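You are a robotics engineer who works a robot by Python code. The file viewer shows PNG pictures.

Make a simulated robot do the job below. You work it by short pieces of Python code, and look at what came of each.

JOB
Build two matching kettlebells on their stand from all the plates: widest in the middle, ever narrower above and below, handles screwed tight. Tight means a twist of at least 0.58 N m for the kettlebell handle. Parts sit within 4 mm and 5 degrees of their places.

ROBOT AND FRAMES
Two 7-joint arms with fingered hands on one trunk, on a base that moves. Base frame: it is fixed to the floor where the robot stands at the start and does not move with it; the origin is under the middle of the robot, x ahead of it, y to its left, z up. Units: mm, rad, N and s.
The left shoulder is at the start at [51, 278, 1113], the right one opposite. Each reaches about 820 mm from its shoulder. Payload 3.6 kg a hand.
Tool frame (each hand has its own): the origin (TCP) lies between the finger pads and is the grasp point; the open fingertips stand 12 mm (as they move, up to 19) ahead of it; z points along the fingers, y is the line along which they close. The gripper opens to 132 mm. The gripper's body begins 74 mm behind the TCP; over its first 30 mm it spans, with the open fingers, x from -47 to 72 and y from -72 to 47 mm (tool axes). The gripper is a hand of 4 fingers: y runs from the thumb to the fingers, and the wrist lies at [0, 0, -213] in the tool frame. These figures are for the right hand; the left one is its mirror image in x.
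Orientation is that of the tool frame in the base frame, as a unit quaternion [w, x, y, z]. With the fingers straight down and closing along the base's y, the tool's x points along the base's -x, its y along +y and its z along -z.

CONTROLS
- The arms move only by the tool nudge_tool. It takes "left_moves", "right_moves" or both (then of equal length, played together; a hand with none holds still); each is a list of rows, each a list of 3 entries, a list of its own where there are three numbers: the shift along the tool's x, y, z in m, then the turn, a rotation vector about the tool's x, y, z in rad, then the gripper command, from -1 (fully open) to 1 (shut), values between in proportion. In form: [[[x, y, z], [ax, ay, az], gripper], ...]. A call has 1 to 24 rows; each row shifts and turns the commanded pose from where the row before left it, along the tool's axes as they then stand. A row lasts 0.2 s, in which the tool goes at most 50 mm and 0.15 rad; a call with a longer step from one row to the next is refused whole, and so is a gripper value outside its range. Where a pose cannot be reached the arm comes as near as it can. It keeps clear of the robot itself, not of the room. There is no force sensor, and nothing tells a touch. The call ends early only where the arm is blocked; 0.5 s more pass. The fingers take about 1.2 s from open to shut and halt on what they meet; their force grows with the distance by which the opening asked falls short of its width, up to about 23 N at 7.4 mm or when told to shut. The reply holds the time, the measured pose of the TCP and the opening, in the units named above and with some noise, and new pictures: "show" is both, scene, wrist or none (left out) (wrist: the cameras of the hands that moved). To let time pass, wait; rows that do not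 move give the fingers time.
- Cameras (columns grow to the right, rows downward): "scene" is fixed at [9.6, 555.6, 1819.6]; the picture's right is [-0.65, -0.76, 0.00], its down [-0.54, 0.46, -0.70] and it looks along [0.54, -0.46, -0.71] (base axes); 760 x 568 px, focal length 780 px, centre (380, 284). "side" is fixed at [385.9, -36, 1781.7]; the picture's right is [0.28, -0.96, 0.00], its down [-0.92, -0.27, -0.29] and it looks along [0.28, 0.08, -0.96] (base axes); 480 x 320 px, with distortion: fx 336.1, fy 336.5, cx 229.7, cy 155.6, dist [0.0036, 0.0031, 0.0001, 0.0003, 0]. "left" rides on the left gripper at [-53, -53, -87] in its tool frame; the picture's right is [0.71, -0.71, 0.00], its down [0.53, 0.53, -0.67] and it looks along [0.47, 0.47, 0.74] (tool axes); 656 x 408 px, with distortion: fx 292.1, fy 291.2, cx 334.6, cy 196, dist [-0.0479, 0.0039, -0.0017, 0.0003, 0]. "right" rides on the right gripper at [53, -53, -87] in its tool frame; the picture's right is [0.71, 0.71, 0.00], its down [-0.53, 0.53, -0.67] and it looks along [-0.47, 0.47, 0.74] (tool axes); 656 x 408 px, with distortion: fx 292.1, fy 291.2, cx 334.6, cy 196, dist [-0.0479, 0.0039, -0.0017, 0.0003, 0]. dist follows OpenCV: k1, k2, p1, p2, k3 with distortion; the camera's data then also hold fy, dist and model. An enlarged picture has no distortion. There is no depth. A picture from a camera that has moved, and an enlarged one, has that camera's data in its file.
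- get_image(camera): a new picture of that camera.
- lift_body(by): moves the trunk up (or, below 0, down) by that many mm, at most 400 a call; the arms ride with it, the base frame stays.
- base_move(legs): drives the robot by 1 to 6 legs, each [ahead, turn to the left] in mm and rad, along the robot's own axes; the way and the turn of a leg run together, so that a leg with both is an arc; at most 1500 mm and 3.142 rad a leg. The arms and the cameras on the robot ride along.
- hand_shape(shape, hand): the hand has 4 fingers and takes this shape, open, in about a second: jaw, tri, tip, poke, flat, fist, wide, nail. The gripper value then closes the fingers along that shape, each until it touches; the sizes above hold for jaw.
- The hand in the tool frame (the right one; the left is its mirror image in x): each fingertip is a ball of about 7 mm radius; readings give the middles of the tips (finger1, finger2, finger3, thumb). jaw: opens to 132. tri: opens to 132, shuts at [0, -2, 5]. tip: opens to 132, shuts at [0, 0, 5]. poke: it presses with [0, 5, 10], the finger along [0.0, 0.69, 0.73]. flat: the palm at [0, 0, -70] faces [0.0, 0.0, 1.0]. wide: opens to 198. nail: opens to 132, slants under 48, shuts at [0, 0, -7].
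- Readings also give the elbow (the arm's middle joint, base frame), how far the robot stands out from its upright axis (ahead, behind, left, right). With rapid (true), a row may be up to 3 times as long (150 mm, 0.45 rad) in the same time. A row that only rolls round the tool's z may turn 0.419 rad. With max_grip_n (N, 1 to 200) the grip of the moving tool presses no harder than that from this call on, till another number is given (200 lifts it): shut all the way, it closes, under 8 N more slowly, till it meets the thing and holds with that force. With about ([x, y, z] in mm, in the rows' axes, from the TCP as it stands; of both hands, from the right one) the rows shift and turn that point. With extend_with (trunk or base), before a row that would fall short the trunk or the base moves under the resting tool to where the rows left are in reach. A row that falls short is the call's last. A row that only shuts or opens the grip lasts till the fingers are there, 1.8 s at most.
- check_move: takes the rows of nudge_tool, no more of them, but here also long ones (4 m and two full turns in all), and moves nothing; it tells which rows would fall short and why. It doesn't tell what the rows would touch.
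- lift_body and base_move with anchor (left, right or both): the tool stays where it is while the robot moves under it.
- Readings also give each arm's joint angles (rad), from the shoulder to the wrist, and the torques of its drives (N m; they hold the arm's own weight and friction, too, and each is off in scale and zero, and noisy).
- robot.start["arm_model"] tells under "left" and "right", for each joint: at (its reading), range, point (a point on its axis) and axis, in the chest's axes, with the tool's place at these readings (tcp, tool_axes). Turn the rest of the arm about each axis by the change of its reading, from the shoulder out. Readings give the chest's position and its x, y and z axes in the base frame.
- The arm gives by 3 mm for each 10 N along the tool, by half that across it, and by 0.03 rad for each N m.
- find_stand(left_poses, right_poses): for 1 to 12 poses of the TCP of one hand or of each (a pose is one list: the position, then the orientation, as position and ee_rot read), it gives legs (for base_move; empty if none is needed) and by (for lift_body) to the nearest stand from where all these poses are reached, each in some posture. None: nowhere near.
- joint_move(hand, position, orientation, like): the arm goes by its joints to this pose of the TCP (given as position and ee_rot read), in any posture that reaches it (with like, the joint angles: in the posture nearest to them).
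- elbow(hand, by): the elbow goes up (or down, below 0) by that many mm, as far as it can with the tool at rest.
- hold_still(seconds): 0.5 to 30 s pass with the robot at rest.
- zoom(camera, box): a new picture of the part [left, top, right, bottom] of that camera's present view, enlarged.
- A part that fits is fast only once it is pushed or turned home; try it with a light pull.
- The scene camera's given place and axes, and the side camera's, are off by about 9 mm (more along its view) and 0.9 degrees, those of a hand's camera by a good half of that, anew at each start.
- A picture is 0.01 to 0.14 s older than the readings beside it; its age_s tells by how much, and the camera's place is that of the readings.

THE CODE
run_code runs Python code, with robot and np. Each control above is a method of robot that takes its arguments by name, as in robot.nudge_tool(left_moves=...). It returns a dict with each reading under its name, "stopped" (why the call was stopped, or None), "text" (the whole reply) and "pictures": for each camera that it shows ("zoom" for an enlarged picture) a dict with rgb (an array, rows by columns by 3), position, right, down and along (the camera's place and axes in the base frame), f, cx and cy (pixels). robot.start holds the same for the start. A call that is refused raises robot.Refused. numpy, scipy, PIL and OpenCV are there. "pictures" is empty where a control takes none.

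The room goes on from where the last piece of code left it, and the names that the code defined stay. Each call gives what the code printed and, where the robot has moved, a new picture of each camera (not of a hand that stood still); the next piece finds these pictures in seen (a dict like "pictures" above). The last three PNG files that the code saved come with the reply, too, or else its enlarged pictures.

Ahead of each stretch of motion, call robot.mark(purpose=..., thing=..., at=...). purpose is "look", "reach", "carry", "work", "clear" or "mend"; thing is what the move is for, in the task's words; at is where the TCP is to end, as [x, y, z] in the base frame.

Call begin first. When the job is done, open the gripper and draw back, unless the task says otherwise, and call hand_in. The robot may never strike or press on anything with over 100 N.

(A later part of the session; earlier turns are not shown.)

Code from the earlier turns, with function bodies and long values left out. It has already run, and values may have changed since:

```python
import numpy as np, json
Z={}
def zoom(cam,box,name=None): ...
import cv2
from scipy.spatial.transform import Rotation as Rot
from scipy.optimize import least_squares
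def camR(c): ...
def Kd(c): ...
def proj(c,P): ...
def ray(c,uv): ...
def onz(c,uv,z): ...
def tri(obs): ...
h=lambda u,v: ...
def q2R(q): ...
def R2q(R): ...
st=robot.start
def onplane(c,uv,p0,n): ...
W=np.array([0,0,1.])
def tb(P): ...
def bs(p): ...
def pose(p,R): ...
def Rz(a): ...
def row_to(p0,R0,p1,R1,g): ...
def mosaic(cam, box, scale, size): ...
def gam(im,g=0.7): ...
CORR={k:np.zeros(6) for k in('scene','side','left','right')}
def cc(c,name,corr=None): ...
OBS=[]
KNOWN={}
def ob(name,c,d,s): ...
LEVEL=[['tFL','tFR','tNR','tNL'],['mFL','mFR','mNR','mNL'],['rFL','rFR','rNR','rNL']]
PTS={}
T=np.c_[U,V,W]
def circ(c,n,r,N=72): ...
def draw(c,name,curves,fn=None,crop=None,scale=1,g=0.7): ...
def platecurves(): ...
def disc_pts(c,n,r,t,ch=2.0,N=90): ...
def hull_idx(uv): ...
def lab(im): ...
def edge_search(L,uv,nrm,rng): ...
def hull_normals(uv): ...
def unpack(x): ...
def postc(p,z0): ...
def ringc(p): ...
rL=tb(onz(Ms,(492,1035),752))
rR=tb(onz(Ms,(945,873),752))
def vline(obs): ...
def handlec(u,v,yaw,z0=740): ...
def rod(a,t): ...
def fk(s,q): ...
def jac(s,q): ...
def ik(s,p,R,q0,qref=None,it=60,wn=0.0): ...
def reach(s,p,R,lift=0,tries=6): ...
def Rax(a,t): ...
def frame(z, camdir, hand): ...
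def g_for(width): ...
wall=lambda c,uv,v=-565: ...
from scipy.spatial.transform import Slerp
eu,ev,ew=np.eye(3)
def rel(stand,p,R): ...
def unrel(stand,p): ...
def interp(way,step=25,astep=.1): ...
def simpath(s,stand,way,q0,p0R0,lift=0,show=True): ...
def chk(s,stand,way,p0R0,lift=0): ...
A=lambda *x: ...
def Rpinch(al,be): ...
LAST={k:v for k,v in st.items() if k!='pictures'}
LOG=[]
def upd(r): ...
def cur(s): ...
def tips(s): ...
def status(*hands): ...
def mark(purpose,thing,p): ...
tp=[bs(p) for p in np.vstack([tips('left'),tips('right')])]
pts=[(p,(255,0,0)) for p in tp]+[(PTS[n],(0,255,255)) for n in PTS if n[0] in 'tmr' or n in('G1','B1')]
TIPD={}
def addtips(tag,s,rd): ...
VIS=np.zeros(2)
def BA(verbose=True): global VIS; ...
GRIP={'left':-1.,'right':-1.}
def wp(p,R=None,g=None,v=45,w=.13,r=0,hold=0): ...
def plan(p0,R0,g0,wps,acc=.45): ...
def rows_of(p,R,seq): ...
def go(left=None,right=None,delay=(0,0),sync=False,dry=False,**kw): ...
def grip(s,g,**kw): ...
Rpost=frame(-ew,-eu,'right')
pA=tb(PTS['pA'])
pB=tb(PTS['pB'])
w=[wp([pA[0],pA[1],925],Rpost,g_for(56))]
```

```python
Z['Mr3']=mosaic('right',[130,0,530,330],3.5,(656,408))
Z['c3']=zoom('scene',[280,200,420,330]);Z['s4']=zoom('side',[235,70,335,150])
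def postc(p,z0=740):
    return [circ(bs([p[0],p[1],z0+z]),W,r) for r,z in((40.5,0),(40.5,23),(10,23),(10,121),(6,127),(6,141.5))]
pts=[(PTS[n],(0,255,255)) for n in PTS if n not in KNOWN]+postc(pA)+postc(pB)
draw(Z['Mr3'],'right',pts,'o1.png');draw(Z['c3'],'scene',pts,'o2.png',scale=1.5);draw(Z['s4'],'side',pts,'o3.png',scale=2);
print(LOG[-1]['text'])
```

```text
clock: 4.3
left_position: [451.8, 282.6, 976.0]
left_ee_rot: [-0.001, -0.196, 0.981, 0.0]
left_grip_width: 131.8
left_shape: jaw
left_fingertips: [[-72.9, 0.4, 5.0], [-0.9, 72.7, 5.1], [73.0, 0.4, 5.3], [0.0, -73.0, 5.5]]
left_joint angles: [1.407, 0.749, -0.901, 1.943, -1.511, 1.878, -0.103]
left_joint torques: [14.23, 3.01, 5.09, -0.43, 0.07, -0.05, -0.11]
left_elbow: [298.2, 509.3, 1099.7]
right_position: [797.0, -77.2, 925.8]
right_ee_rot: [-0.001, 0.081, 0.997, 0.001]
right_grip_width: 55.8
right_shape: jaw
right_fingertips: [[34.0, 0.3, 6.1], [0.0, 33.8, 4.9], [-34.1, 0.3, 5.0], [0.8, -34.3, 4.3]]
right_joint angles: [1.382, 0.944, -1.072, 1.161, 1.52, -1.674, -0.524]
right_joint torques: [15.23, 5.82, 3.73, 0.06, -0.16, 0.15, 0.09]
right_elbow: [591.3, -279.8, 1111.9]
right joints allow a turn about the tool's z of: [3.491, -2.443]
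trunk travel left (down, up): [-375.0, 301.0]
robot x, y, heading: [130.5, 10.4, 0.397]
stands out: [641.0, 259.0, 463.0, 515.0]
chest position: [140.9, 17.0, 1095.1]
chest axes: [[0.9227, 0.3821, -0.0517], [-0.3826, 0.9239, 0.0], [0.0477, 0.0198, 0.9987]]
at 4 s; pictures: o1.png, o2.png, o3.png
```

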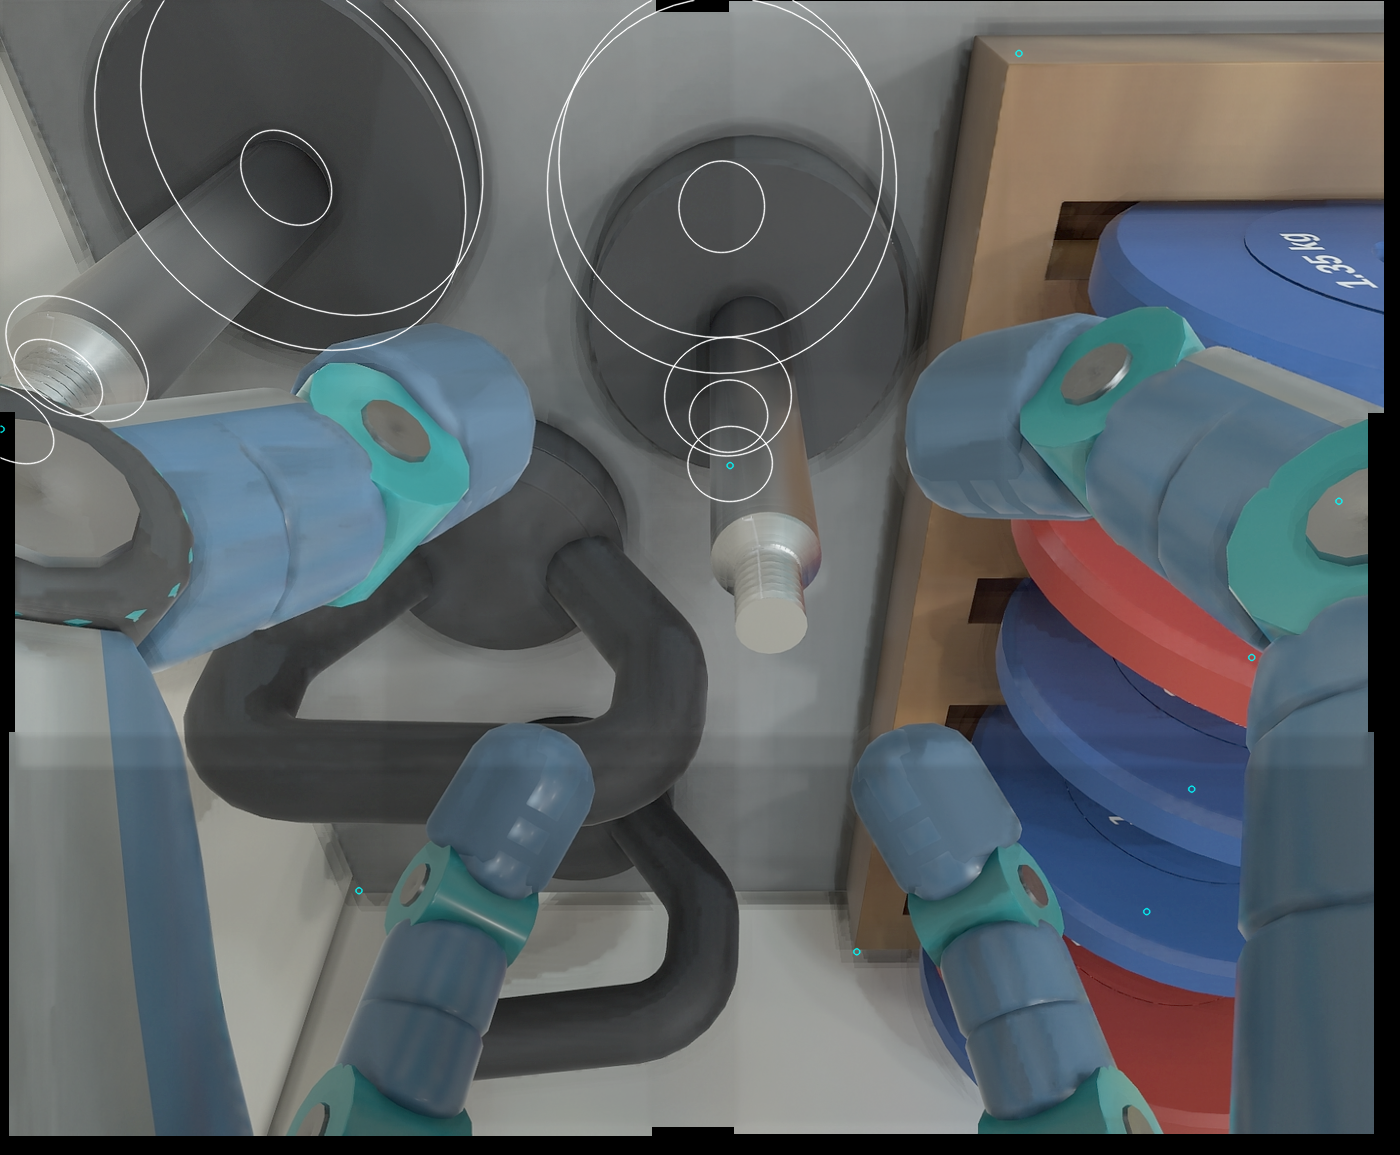

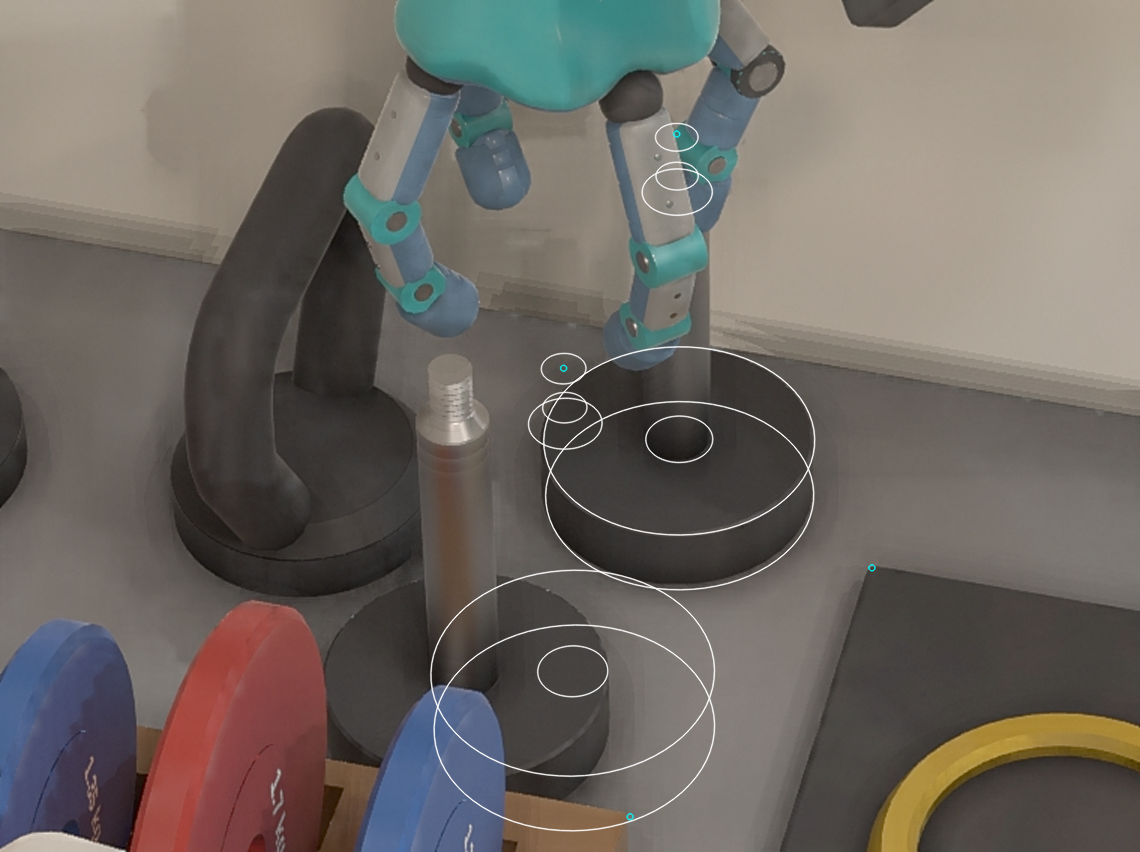

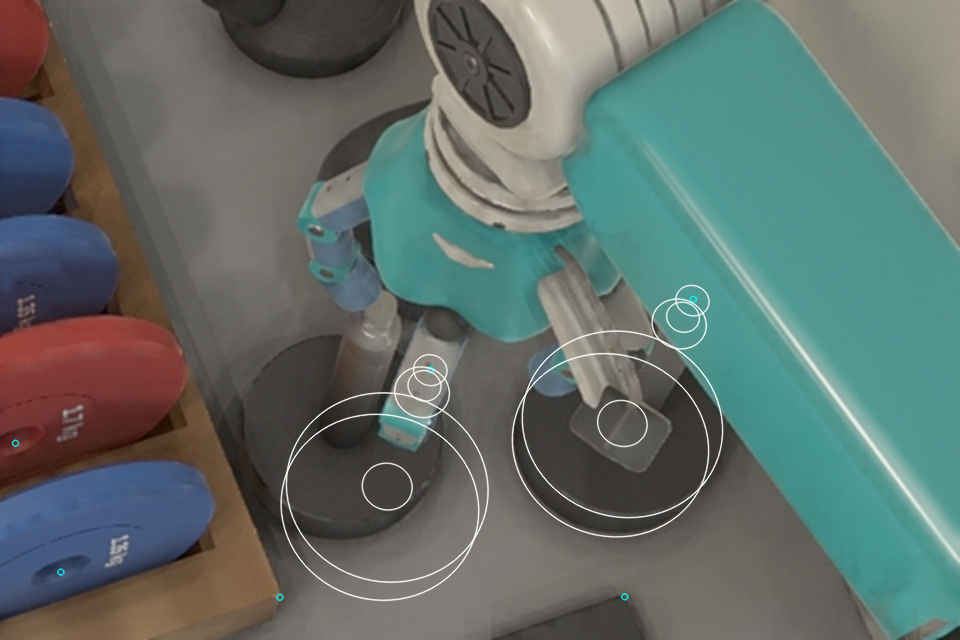

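```python
sc=lambda u,v,s:((u+.5)/s-.5,(v+.5)/s-.5)
ob('right',Z['Mr3'],dict(rNR=(1009,66),rFR=(857,949),tFR=(355,886),pA2=(771,625)),2.5)
ob('scene',Z['c3'],dict(pA2=sc(450,369,1.5)),1.5)
ob('side',Z['s4'],dict(pA2=sc(381,306,2)),2)
BA()
for n in('pA2','pB','rNR','rFR','tFR','B1','G1','Y8'): print(n,tb(PTS[n]))
c3=cc(Z['c3'],'scene');p,R=np.array(LAST['right_position']),q2R(LAST['right_ee_rot'])
print([ (i,proj(c3,p+R@np.array(t))[0]*1.5) for i,t in enumerate(LAST['right_fingertips'])])
# finger2 (+y), pins on the side facing the camera
sgn=np.sign(R[:,0]@(c3['position']-p))
for nm,uv,o in(('mcp',(437,72),0),('pip',(397,221),8),('dip',(423,291),7),('tip',(449,305),0)):
    print(nm,R.T@(onplane(c3,sc(*uv,1.5),p+R[:,0]*sgn*o,R[:,0])-p))
m3=cc(Z['Mr3'],'right')
for nm,uv,o in(('dip',(1095,372),7.5),('pip',(1368,508),8.5)): print(nm,R.T@(onplane(m3,uv,p-R[:,1]*o,R[:,1])-p))
for nm,uv,o in(('dip',(396,430),7.5),('pip',(50,495),9)): print(nm,R.T@(onplane(m3,uv,p+R[:,0]*o,R[:,0])-p))
```

```text
scene [ 6.44 -6.04 -1.49] [-0.05  0.72  0.22]
side [ 3.43 -1.68  5.09] [-0.66  0.52  0.13]
left [ 0.41 -0.22 11.56] [-0.27 -0.01 -0.02]
right [-1.66 -1.2  11.04] [ 0.04 -0.33 -0.05]
vis [ 1.76 -2.54] rms 0.5014728303577519 [('side', 'mNR', [0.0, 1.7]), ('side', 'rNR', [0.6, -1.8]), ('side', 'L3', [1.6, 0.5]), ('scene', 'mNR', [-1.6, -0.7]), ('right', 'R0t', [-1.9, 0.3])]
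pA2 [ 279.21 -382.63  880.84]
pB [ 243.35 -490.28  881.98]
rNR [ 218.87 -331.07  772.75]
rFR [ 547.93 -329.95  772.82]
tFR [ 553.71 -558.21  736.56]
B1 [ 245.33 -248.59  807.81]
G1 [ 232.27 -105.92  790.12]
Y8 [ 518.94 -106.    801.2 ]
[(0, array([630.23, 335.76])), (1, array([453.56, 302.42])), (2, array([500.21, 185.68])), (3, array([678.06, 212.74]))]
mcp [ -0.    35.32 -73.83]
pip [  8.    52.97 -38.3 ]
dip [  7.    46.19 -10.46]
tip [-0.   35.25  5.04]
dip [45.18 -7.5  -9.3 ]
pip [ 51.82  -8.5  -36.6 ]
dip [  7.5  -42.27 -14.12]
pip [  9.   -54.64 -39.04]
at 4 s; pictures: none, as the robot has not moved
```

```python
pA=tb(PTS['pA2'])
mark('reach','kettlebell base with post',[pA[0],pA[1],850])
go(right=[wp([pA[0],pA[1],912],Rpost,g_for(46),r=20),wp([pA[0],pA[1],850],v=30)])
z=zoom('right',[200,40,480,300],'t');k=cc(z,'right')
draw(z,'right',postc(pA),'o1.png',scale=1.5);status('right')
```

```text
right rows 5 err [ 0.7 -0.2  2. ] rot deg [-0.24 -0.1  -0.03]
right p [ 279.9 -382.8  852. ] z [0.002, -0.004, -1.0] w 46.1 elbow [  -8. -405. 1080.] q [ 1.32  0.78 -1.1   0.95  1.44 -1.55 -0.6 ]
   tips [[29.0, 0.1, 4.7], [0.4, 30.1, 5.5], [-30.9, 0.1, 4.6], [0.5, -29.8, 5.2]] tq [15.82, 6.26, 3.39, 0.03, -0.05, 0.11, 0.05]
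t 6.5 stopped None base [-242.39   68.97] -12.9 chest [140.9, 16.9, 1095.1]
at 7 s; pictures: scene, right, side, o1.png
```

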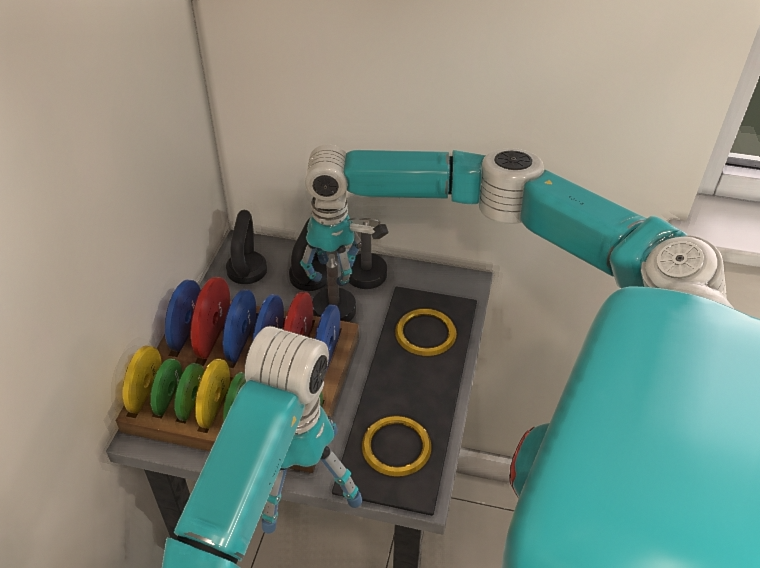

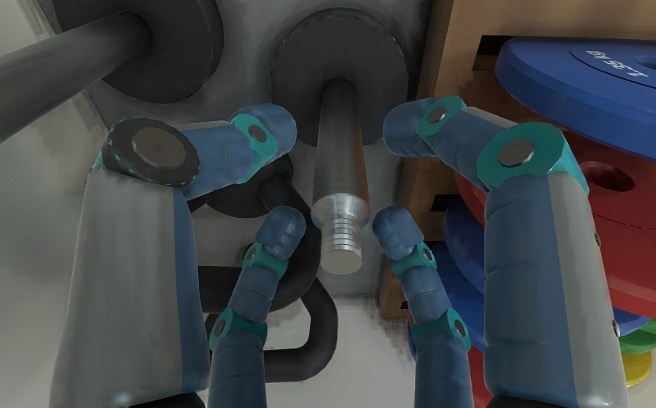

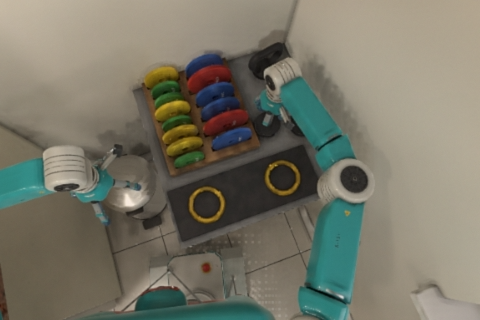

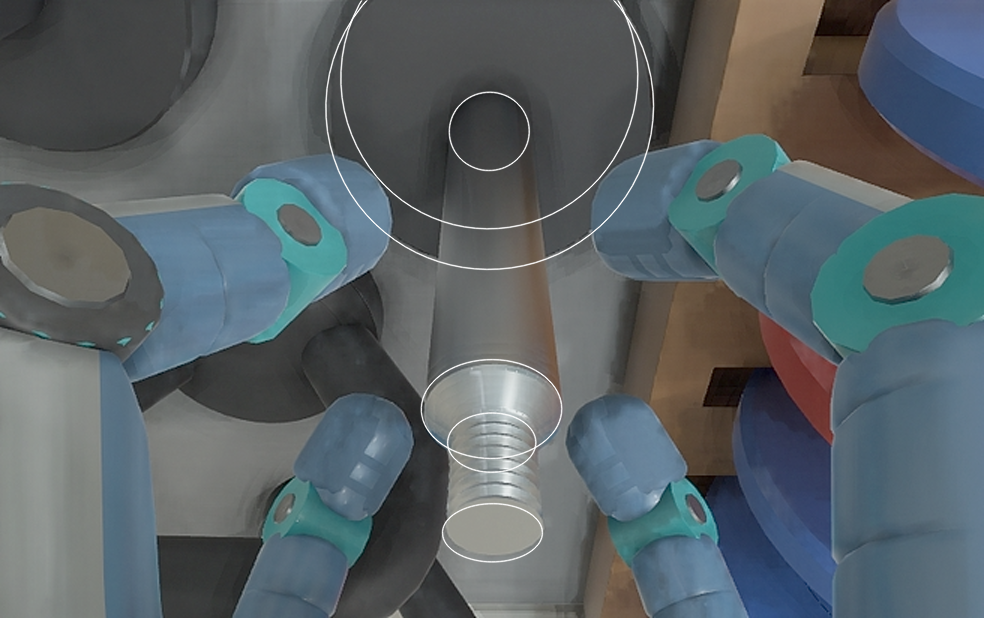

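```python
grip('right',1);status('right')
def yellowmask(im):
    hsv=cv2.cvtColor(im,cv2.COLOR_RGB2HSV);return ((hsv[...,0]>15)&(hsv[...,0]<35)&(hsv[...,1]>130)&(hsv[...,2]>45)).astype(np.uint8)
RV=[]
for n,k,rs in(('Ms','side',[1]),('Ms2','side',[0]),('Mc2','scene',[0,1]),('Mr','right',[0,1]),('Mr2','right',[0])):
    c=cc(Z[n],k);m=yellowmask(Z[n]['rgb']);cs,_=cv2.findContours(m,cv2.RETR_LIST,cv2.CHAIN_APPROX_NONE);E=np.vstack([x[:,0] for x in cs if len(x)>100]).astype(float)[::4]
    D=np.array([ray(c,e)[1] for e in E])@T;o=tb(c['position'])
    for i in rs:
        P=o+D*((752-o[2])/D[:,2])[:,None];rr=np.linalg.norm(P[:,:2]-(rL,rR)[i][:2],axis=1)
        RV.append((n,i,o,D[(rr>34)&(rr<46.5)],D[(rr>51)&(rr<62)]))
def ringres(x,per=False):
    out=[];ri,ra,rb,ro,z0,z1,z2,z3=x[4:]
    for n,i,o,Di,Do in RV:
        f=lambda D,z:np.linalg.norm((o+D*((z-o[2])/D[:,2])[:,None])[:,:2]-x[2*i:2*i+2],axis=1)
        a=np.maximum(np.maximum(f(Di,z0)-ri,f(Di,z1)-ri),f(Di,z2)-ra);b=np.minimum(np.minimum(f(Do,z0)-ro,f(Do,z3)-ro),f(Do,z2)-rb)
        out+= [a,b]
        if per: print(n,i,len(a),len(b),np.median(np.abs(a)).round(2),np.median(np.abs(b)).round(2))
    return np.concatenate(out+[(x[4:]-[42.5,45,51,55,746,752,756,750])/1.5])
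s=least_squares(ringres,np.r_[rL[:2],rR[:2],42.5,45,51,55,746,752,756,750],loss='cauchy',f_scale=.5);print(s.x);ringres(s.x,True)
rL=s.x[:2].copy();rR=s.x[2:4].copy()
```

```text
right p [ 278.8 -383.   851.5] z [0.0, -0.003, -1.0] w 14.9 elbow [ -11. -406. 1075.] q [ 1.32  0.78 -1.1   0.94  1.44 -1.55 -0.6 ]
   tips [[14.3, 0.1, 5.5], [-0.2, 13.9, 4.6], [-12.9, 0.5, 5.1], [0.3, -12.7, 5.5]] tq [15.36, 6.88, 3.52, -0.09, -0.3, 0.23, 0.06]
t 8.2 stopped None base [-242.39   68.97] -12.9 chest [141.0, 17.0, 1095.0]
[  99.72 -113.09   99.89 -363.48   42.19   45.     53.24   55.96  747.57  751.32  752.83  747.1 ]
Ms 1 112 151 0.15 0.23
Ms2 0 110 151 0.21 0.27
Mc2 0 152 207 0.37 0.27
Mc2 1 123 167 0.37 0.16
Mr 0 126 167 0.72 0.48
Mr 1 134 185 0.34 0.27
Mr2 0 176 231 0.32 0.27
at 8 s; pictures: scene, right, side
```

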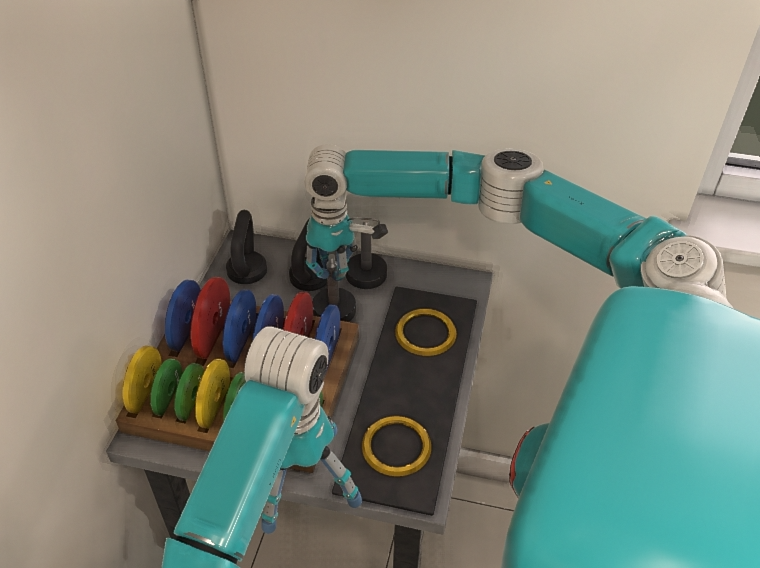

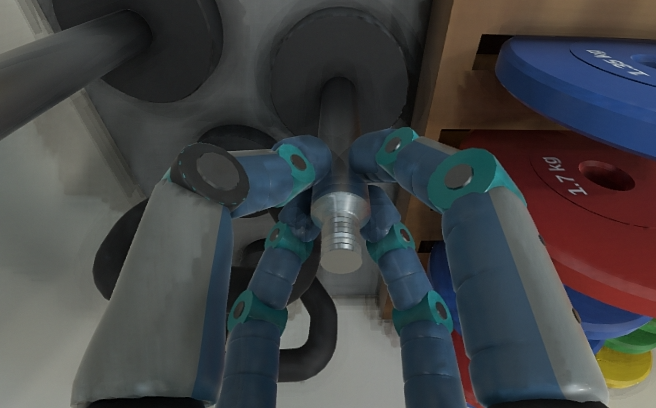

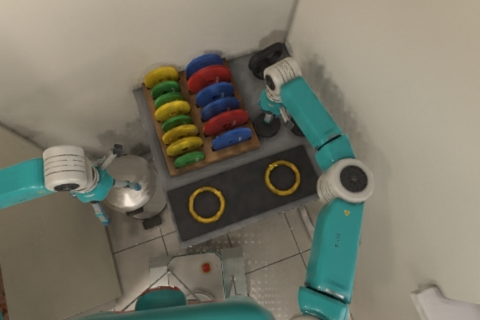

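```python
mark('carry','kettlebell base with post',[rL[0],rL[1],858])
p,R=cur('right')
w=[wp([p[0],p[1],900],Rpost,v=25,r=25),wp([195,-368,905],r=50,v=38),wp([160,-250,905],r=60,v=38),wp([rL[0],rL[1],895],r=15,v=38),wp([rL[0],rL[1],877],v=20)]
go(right=w,dry=True);go(right=w);status('right')
def ringc(p): return [(circ(bs([p[0],p[1],z]),W,r),(0,255,255)) for r,z in((42.2,751.3),(56,747))]
def heldpost(dz=113):
    p,R=cur('right');return [circ(bs(p+R@[0,0,dz-z]),T@R[:,2],r) for r,z in((40,0),(40,23.5),(10,23.5),(6,142))]
z=zoom('right',[220,0,460,290],'t');draw(z,'right',ringc(rL)+heldpost(),'o1.png',scale=2)
z=zoom('scene',[350,370,450,490],'t2');draw(z,'scene',ringc(rL)+heldpost(),'o2.png',scale=1.3);
```

```text
14 rows
every row is in reach
right 
right rows 14 err [ 1.7  1.2 -0.5] rot deg [-0.25  0.06 -0.03]
right p [ 101.4 -111.9  876.5] z [-0.001, -0.004, -1.0] w 14.3 elbow [   6. -386. 1071.] q [ 1.33  0.69 -1.15  2.02  1.46 -1.67  0.55]
   tips [[13.0, 0.0, 6.7], [0.3, 12.4, 5.6], [-12.9, 0.5, 5.1], [0.3, -12.7, 5.5]] tq [15.45, 4.65, 7.86, 0.23, -0.13, 0.23, 0.02]
t 11.5 stopped None base [-242.39   68.97] -12.9 chest [142.1, 17.1, 1096.9]
at 12 s; pictures: scene, right, side, o1.png, o2.png
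```

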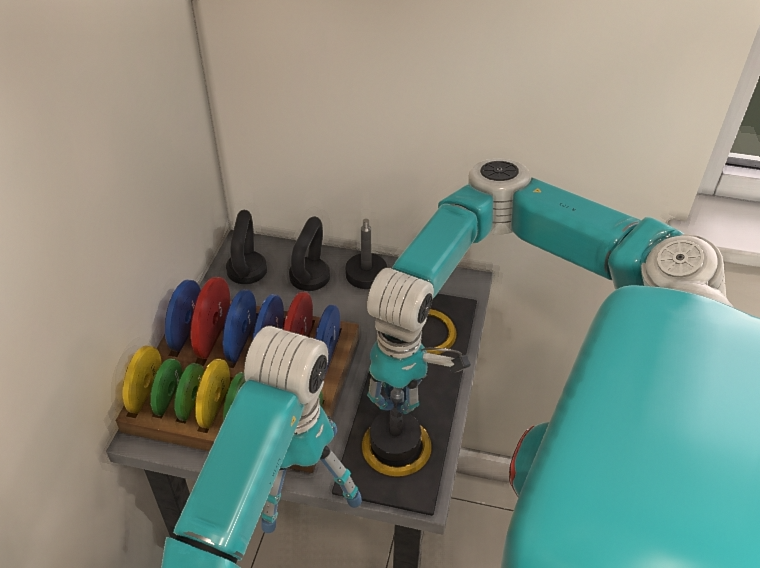

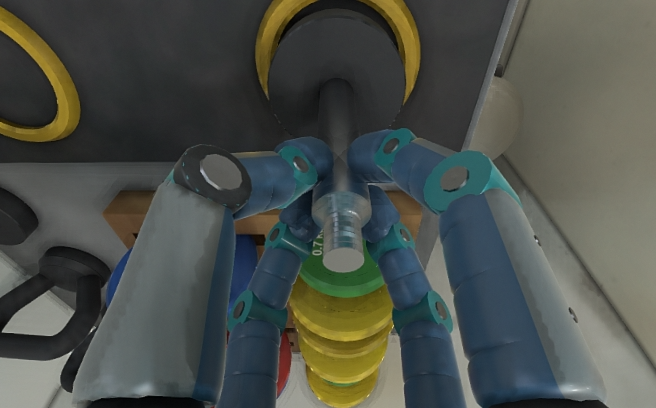

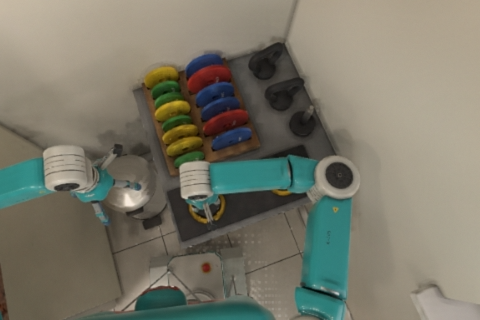

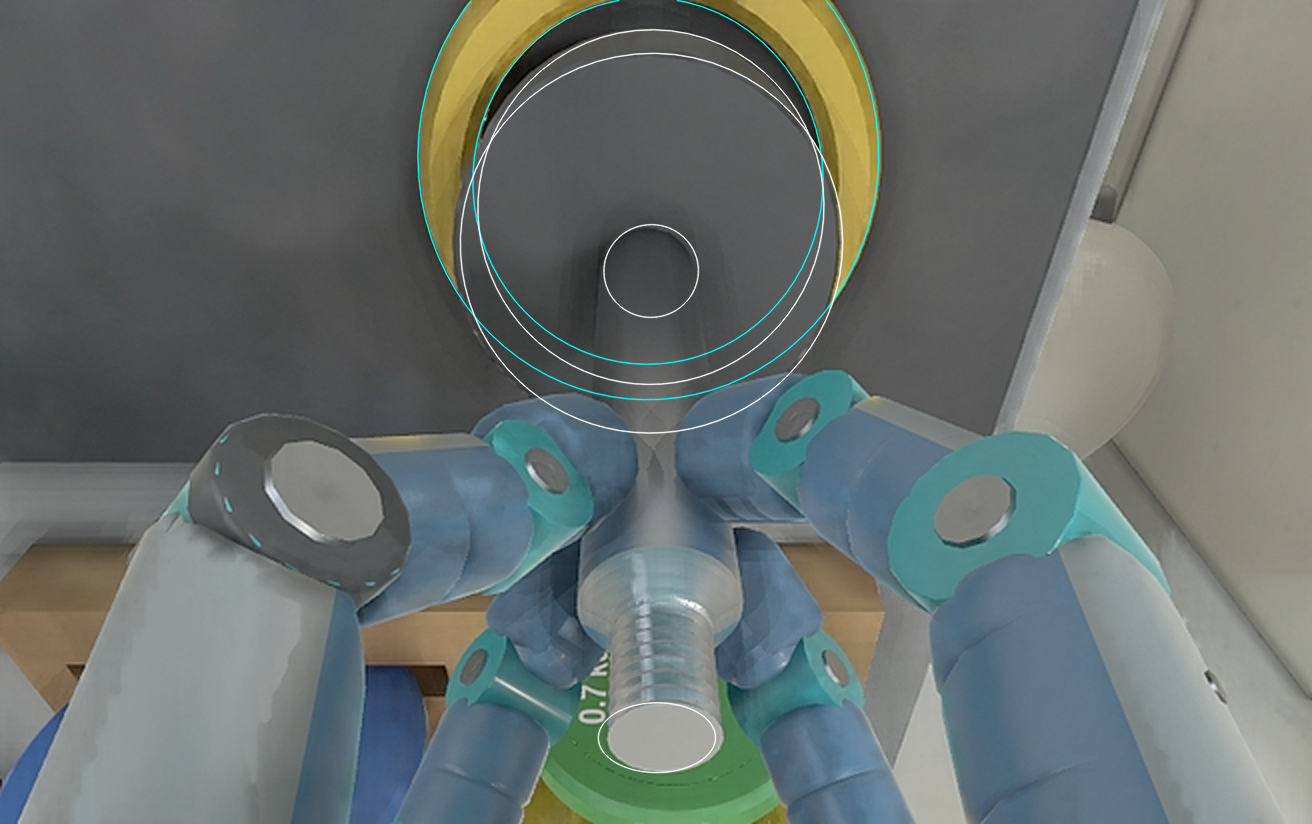

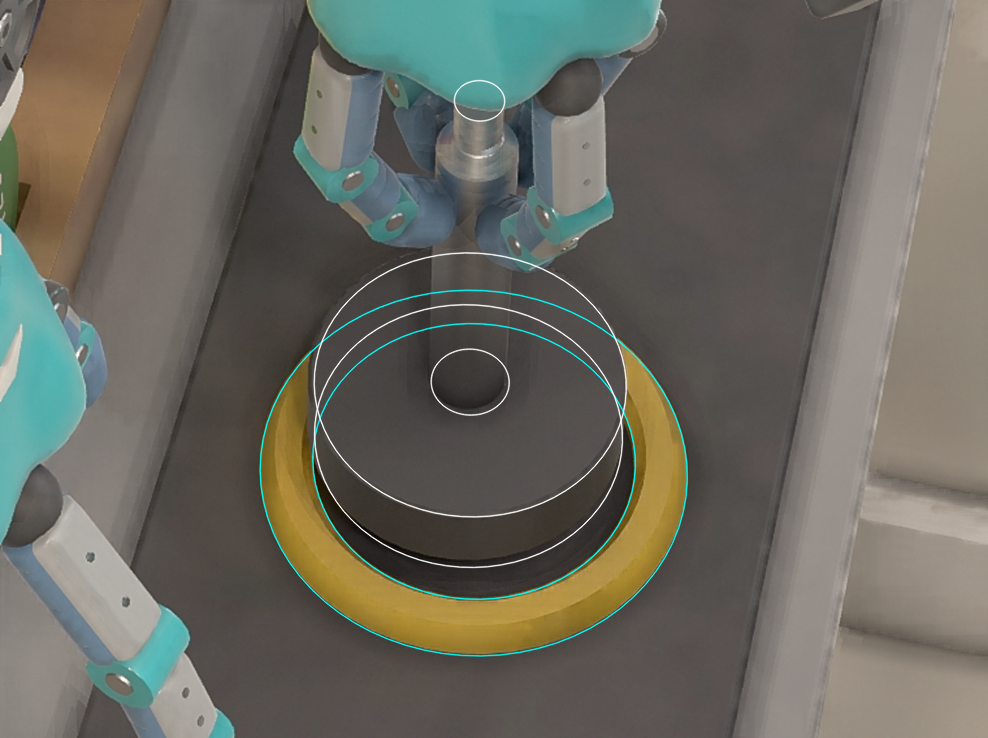

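```python
p,R=cur('right')
go(right=[wp([p[0]-2.2,p[1]+.4,871],R,v=10,r=3),wp([p[0]-2.2,p[1]+.4,856.5],v=8)]);status('right')
z=zoom('right',[220,0,460,290],'t');draw(z,'right',ringc(rL)+heldpost(),'o1.png',scale=1.5)
z=zoom('scene',[350,370,450,490],'t2');draw(z,'scene',ringc(rL)+heldpost(),'o2.png',scale=1.3);
```

```text
right rows 3 err [-2.6 -0.2  4.6] rot deg [ 0.1  -0.24  0.11]
right p [  96.7 -111.6  861.1] z [0.003, -0.003, -1.0] w 14.5 elbow [   3. -383. 1059.] q [ 1.31  0.69 -1.17  2.03  1.42 -1.65  0.55]
   tips [[13.0, 0.0, 6.7], [0.3, 12.4, 5.6], [-12.9, 0.5, 5.1], [0.3, -12.7, 5.5]] tq [12.62, 4.84, 4.95, -0.55, -0.89, 0.75, 0.09]
t 12.6 stopped None base [-242.39   68.97] -12.9 chest [140.3, 16.8, 1096.8]
at 13 s; pictures: scene, right, side, o1.png, o2.png
```

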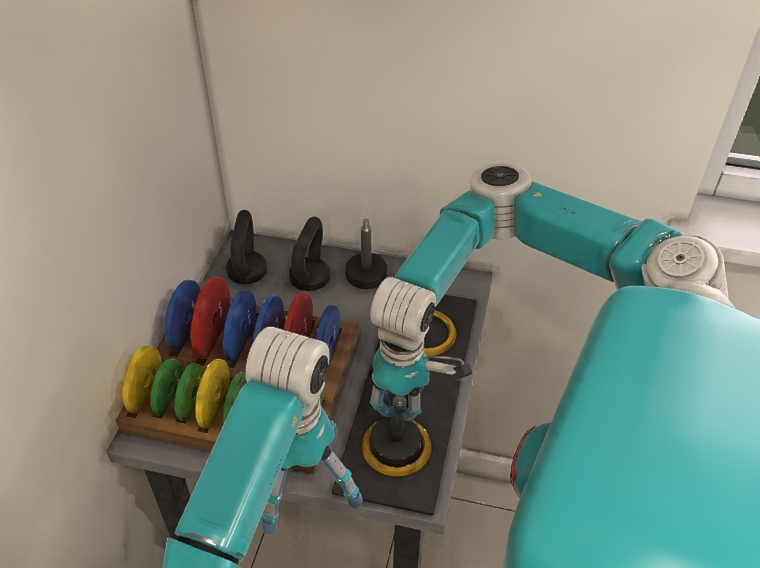

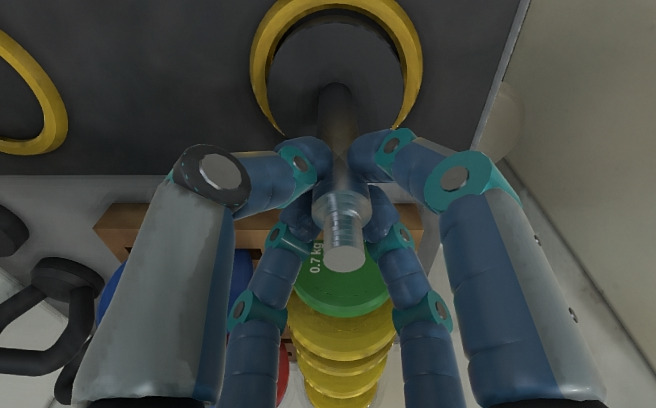

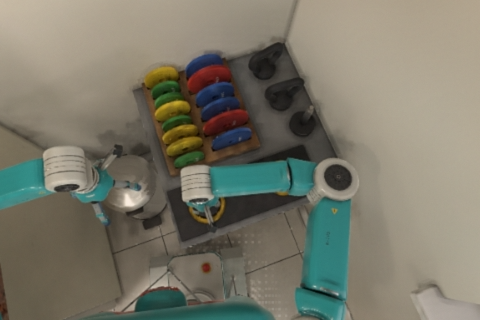

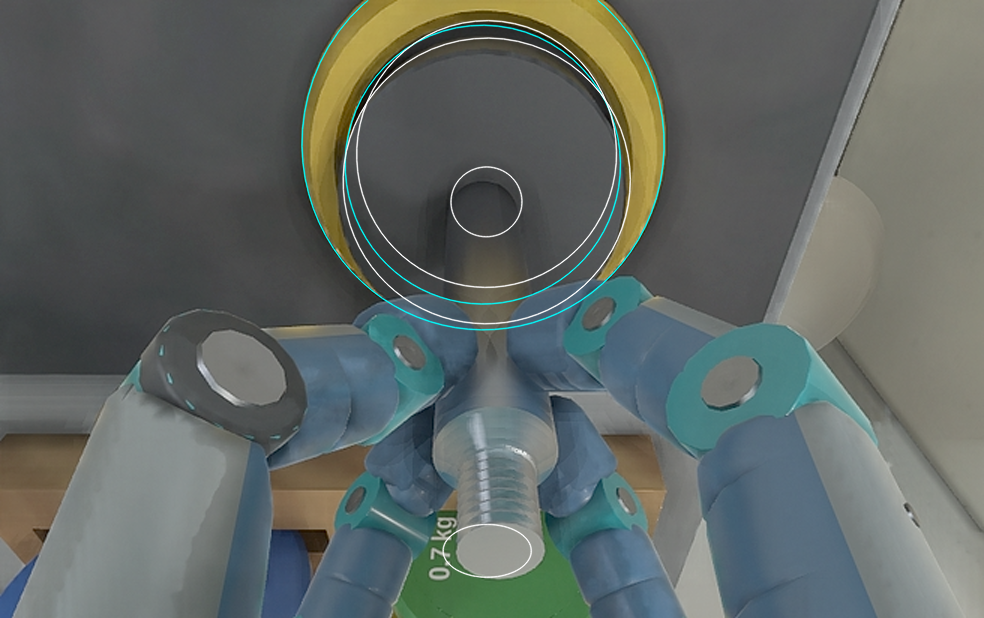

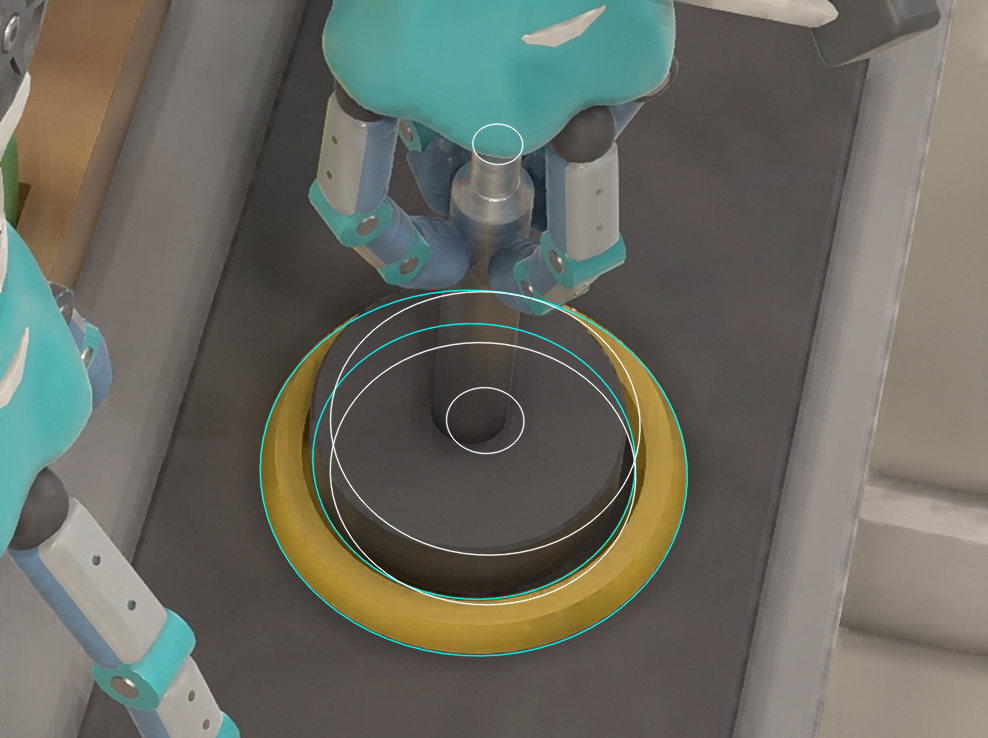

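```python
z=zoom('right',[250,0,430,290],'t');z2=zoom('scene',[355,390,440,480],'t2');z3=zoom('side',[175,165,240,230],'t3')
def uprightpost(p,z0=747): return [circ(bs([p[0],p[1],z0+z]),W,r) for r,z in((40,0),(40,22),(10,22),(6,140.5))]
cs=uprightpost([101,-113])
draw(z,'right',cs,'o1.png',scale=2);draw(z2,'scene',cs,'o2.png',scale=1.6);draw(z3,'side',cs,'o3.png',scale=2.5);
```

```text
at 13 s; pictures: o1.png, o2.png, o3.png
```

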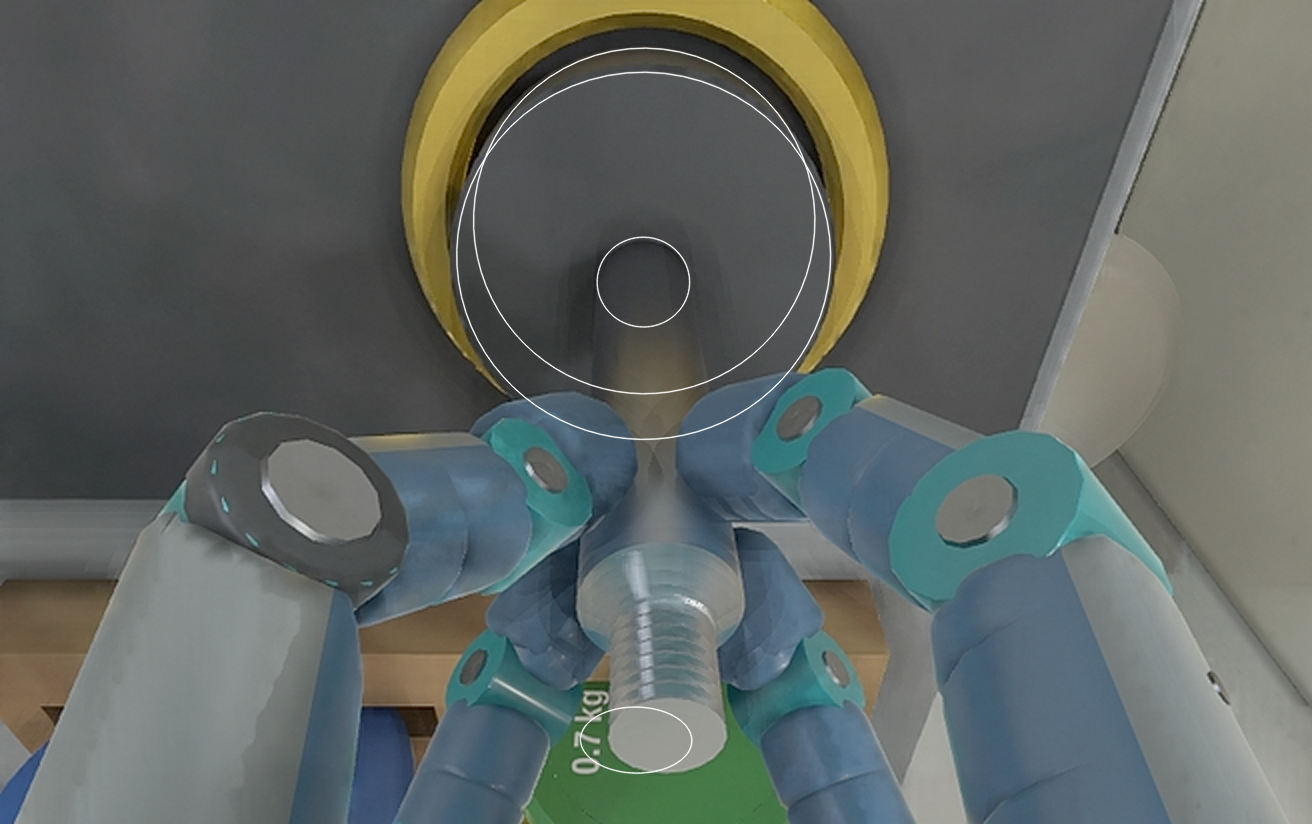

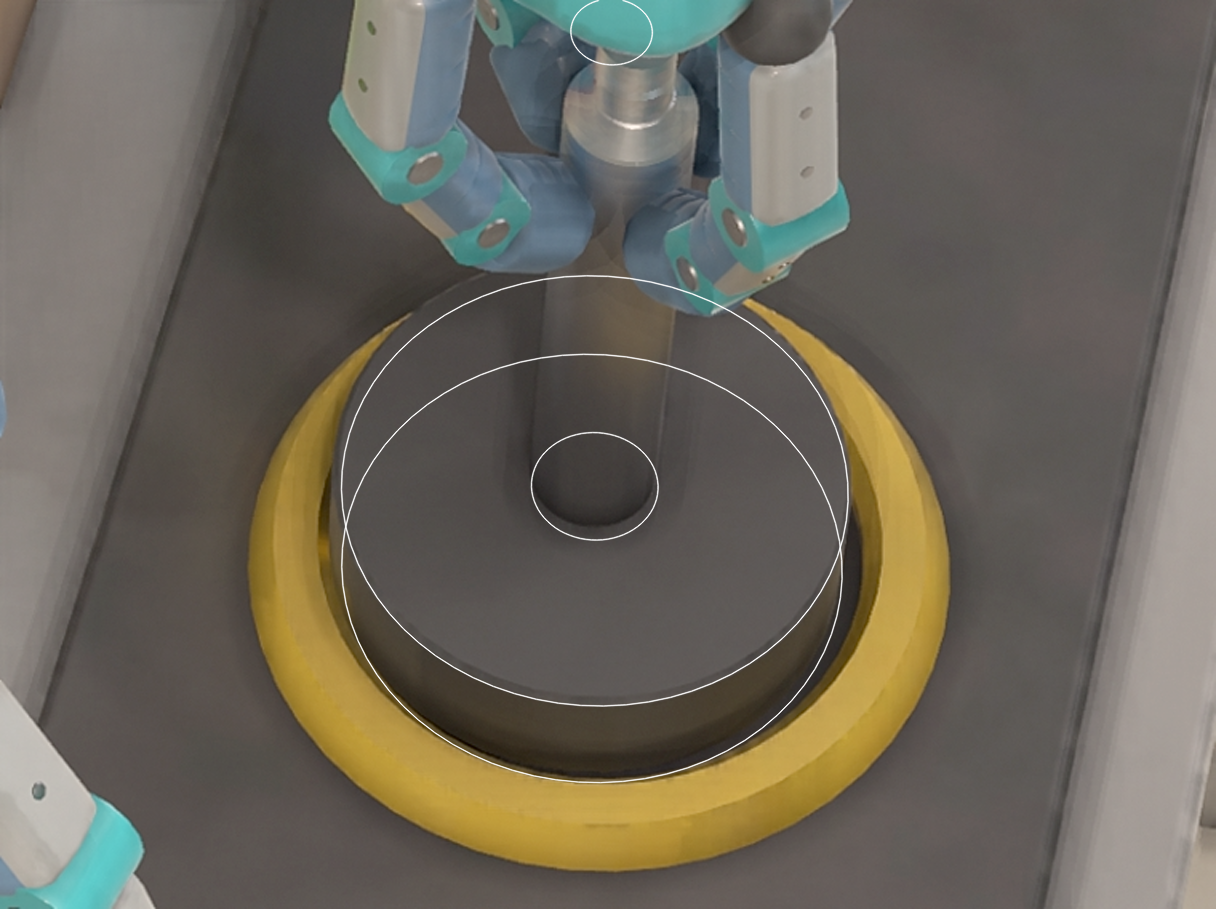

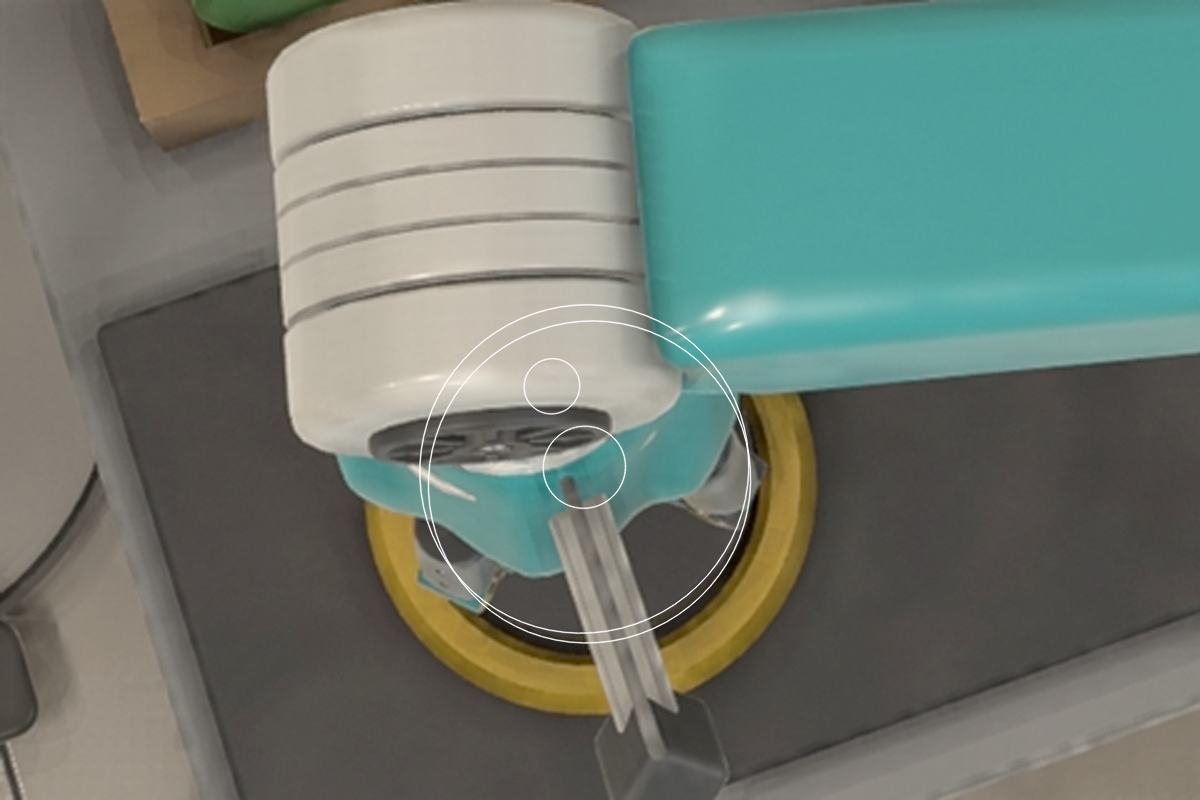

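```python
mark('mend','kettlebell base with post',[rL[0],rL[1],859])
p,R=cur('right')
go(right=[wp(p+[-2.5,1,10],R,v=8)]);status('right')
z=zoom('right',[250,0,430,290],'t');z2=zoom('scene',[355,390,440,480],'t2')
cs=uprightpost(rL,747+cur('right')[0][2]-859)
draw(z,'right',cs,'o1.png',scale=2);draw(z2,'scene',cs,'o2.png',scale=1.6);
```

```text
right rows 2 err [ 3.3 -0.8 -4. ] rot deg [-0.01  0.16 -0.  ]
right p [  97.4 -111.4  867.1] z [0.0, -0.003, -1.0] w 14.4 elbow [   3. -384. 1063.] q [ 1.32  0.69 -1.16  2.03  1.44 -1.66  0.56]
   tips [[13.0, 0.0, 6.7], [0.3, 12.4, 5.6], [-12.9, 0.5, 5.1], [0.3, -12.7, 5.5]] tq [15.56, 4.72, 7.8, 0.41, -0.12, 0.19, 0.02]
t 13.5 stopped None base [-242.39   68.97] -12.9 chest [142.7, 16.5, 1096.4]
at 14 s; pictures: scene, right, side, o1.png, o2.png
```

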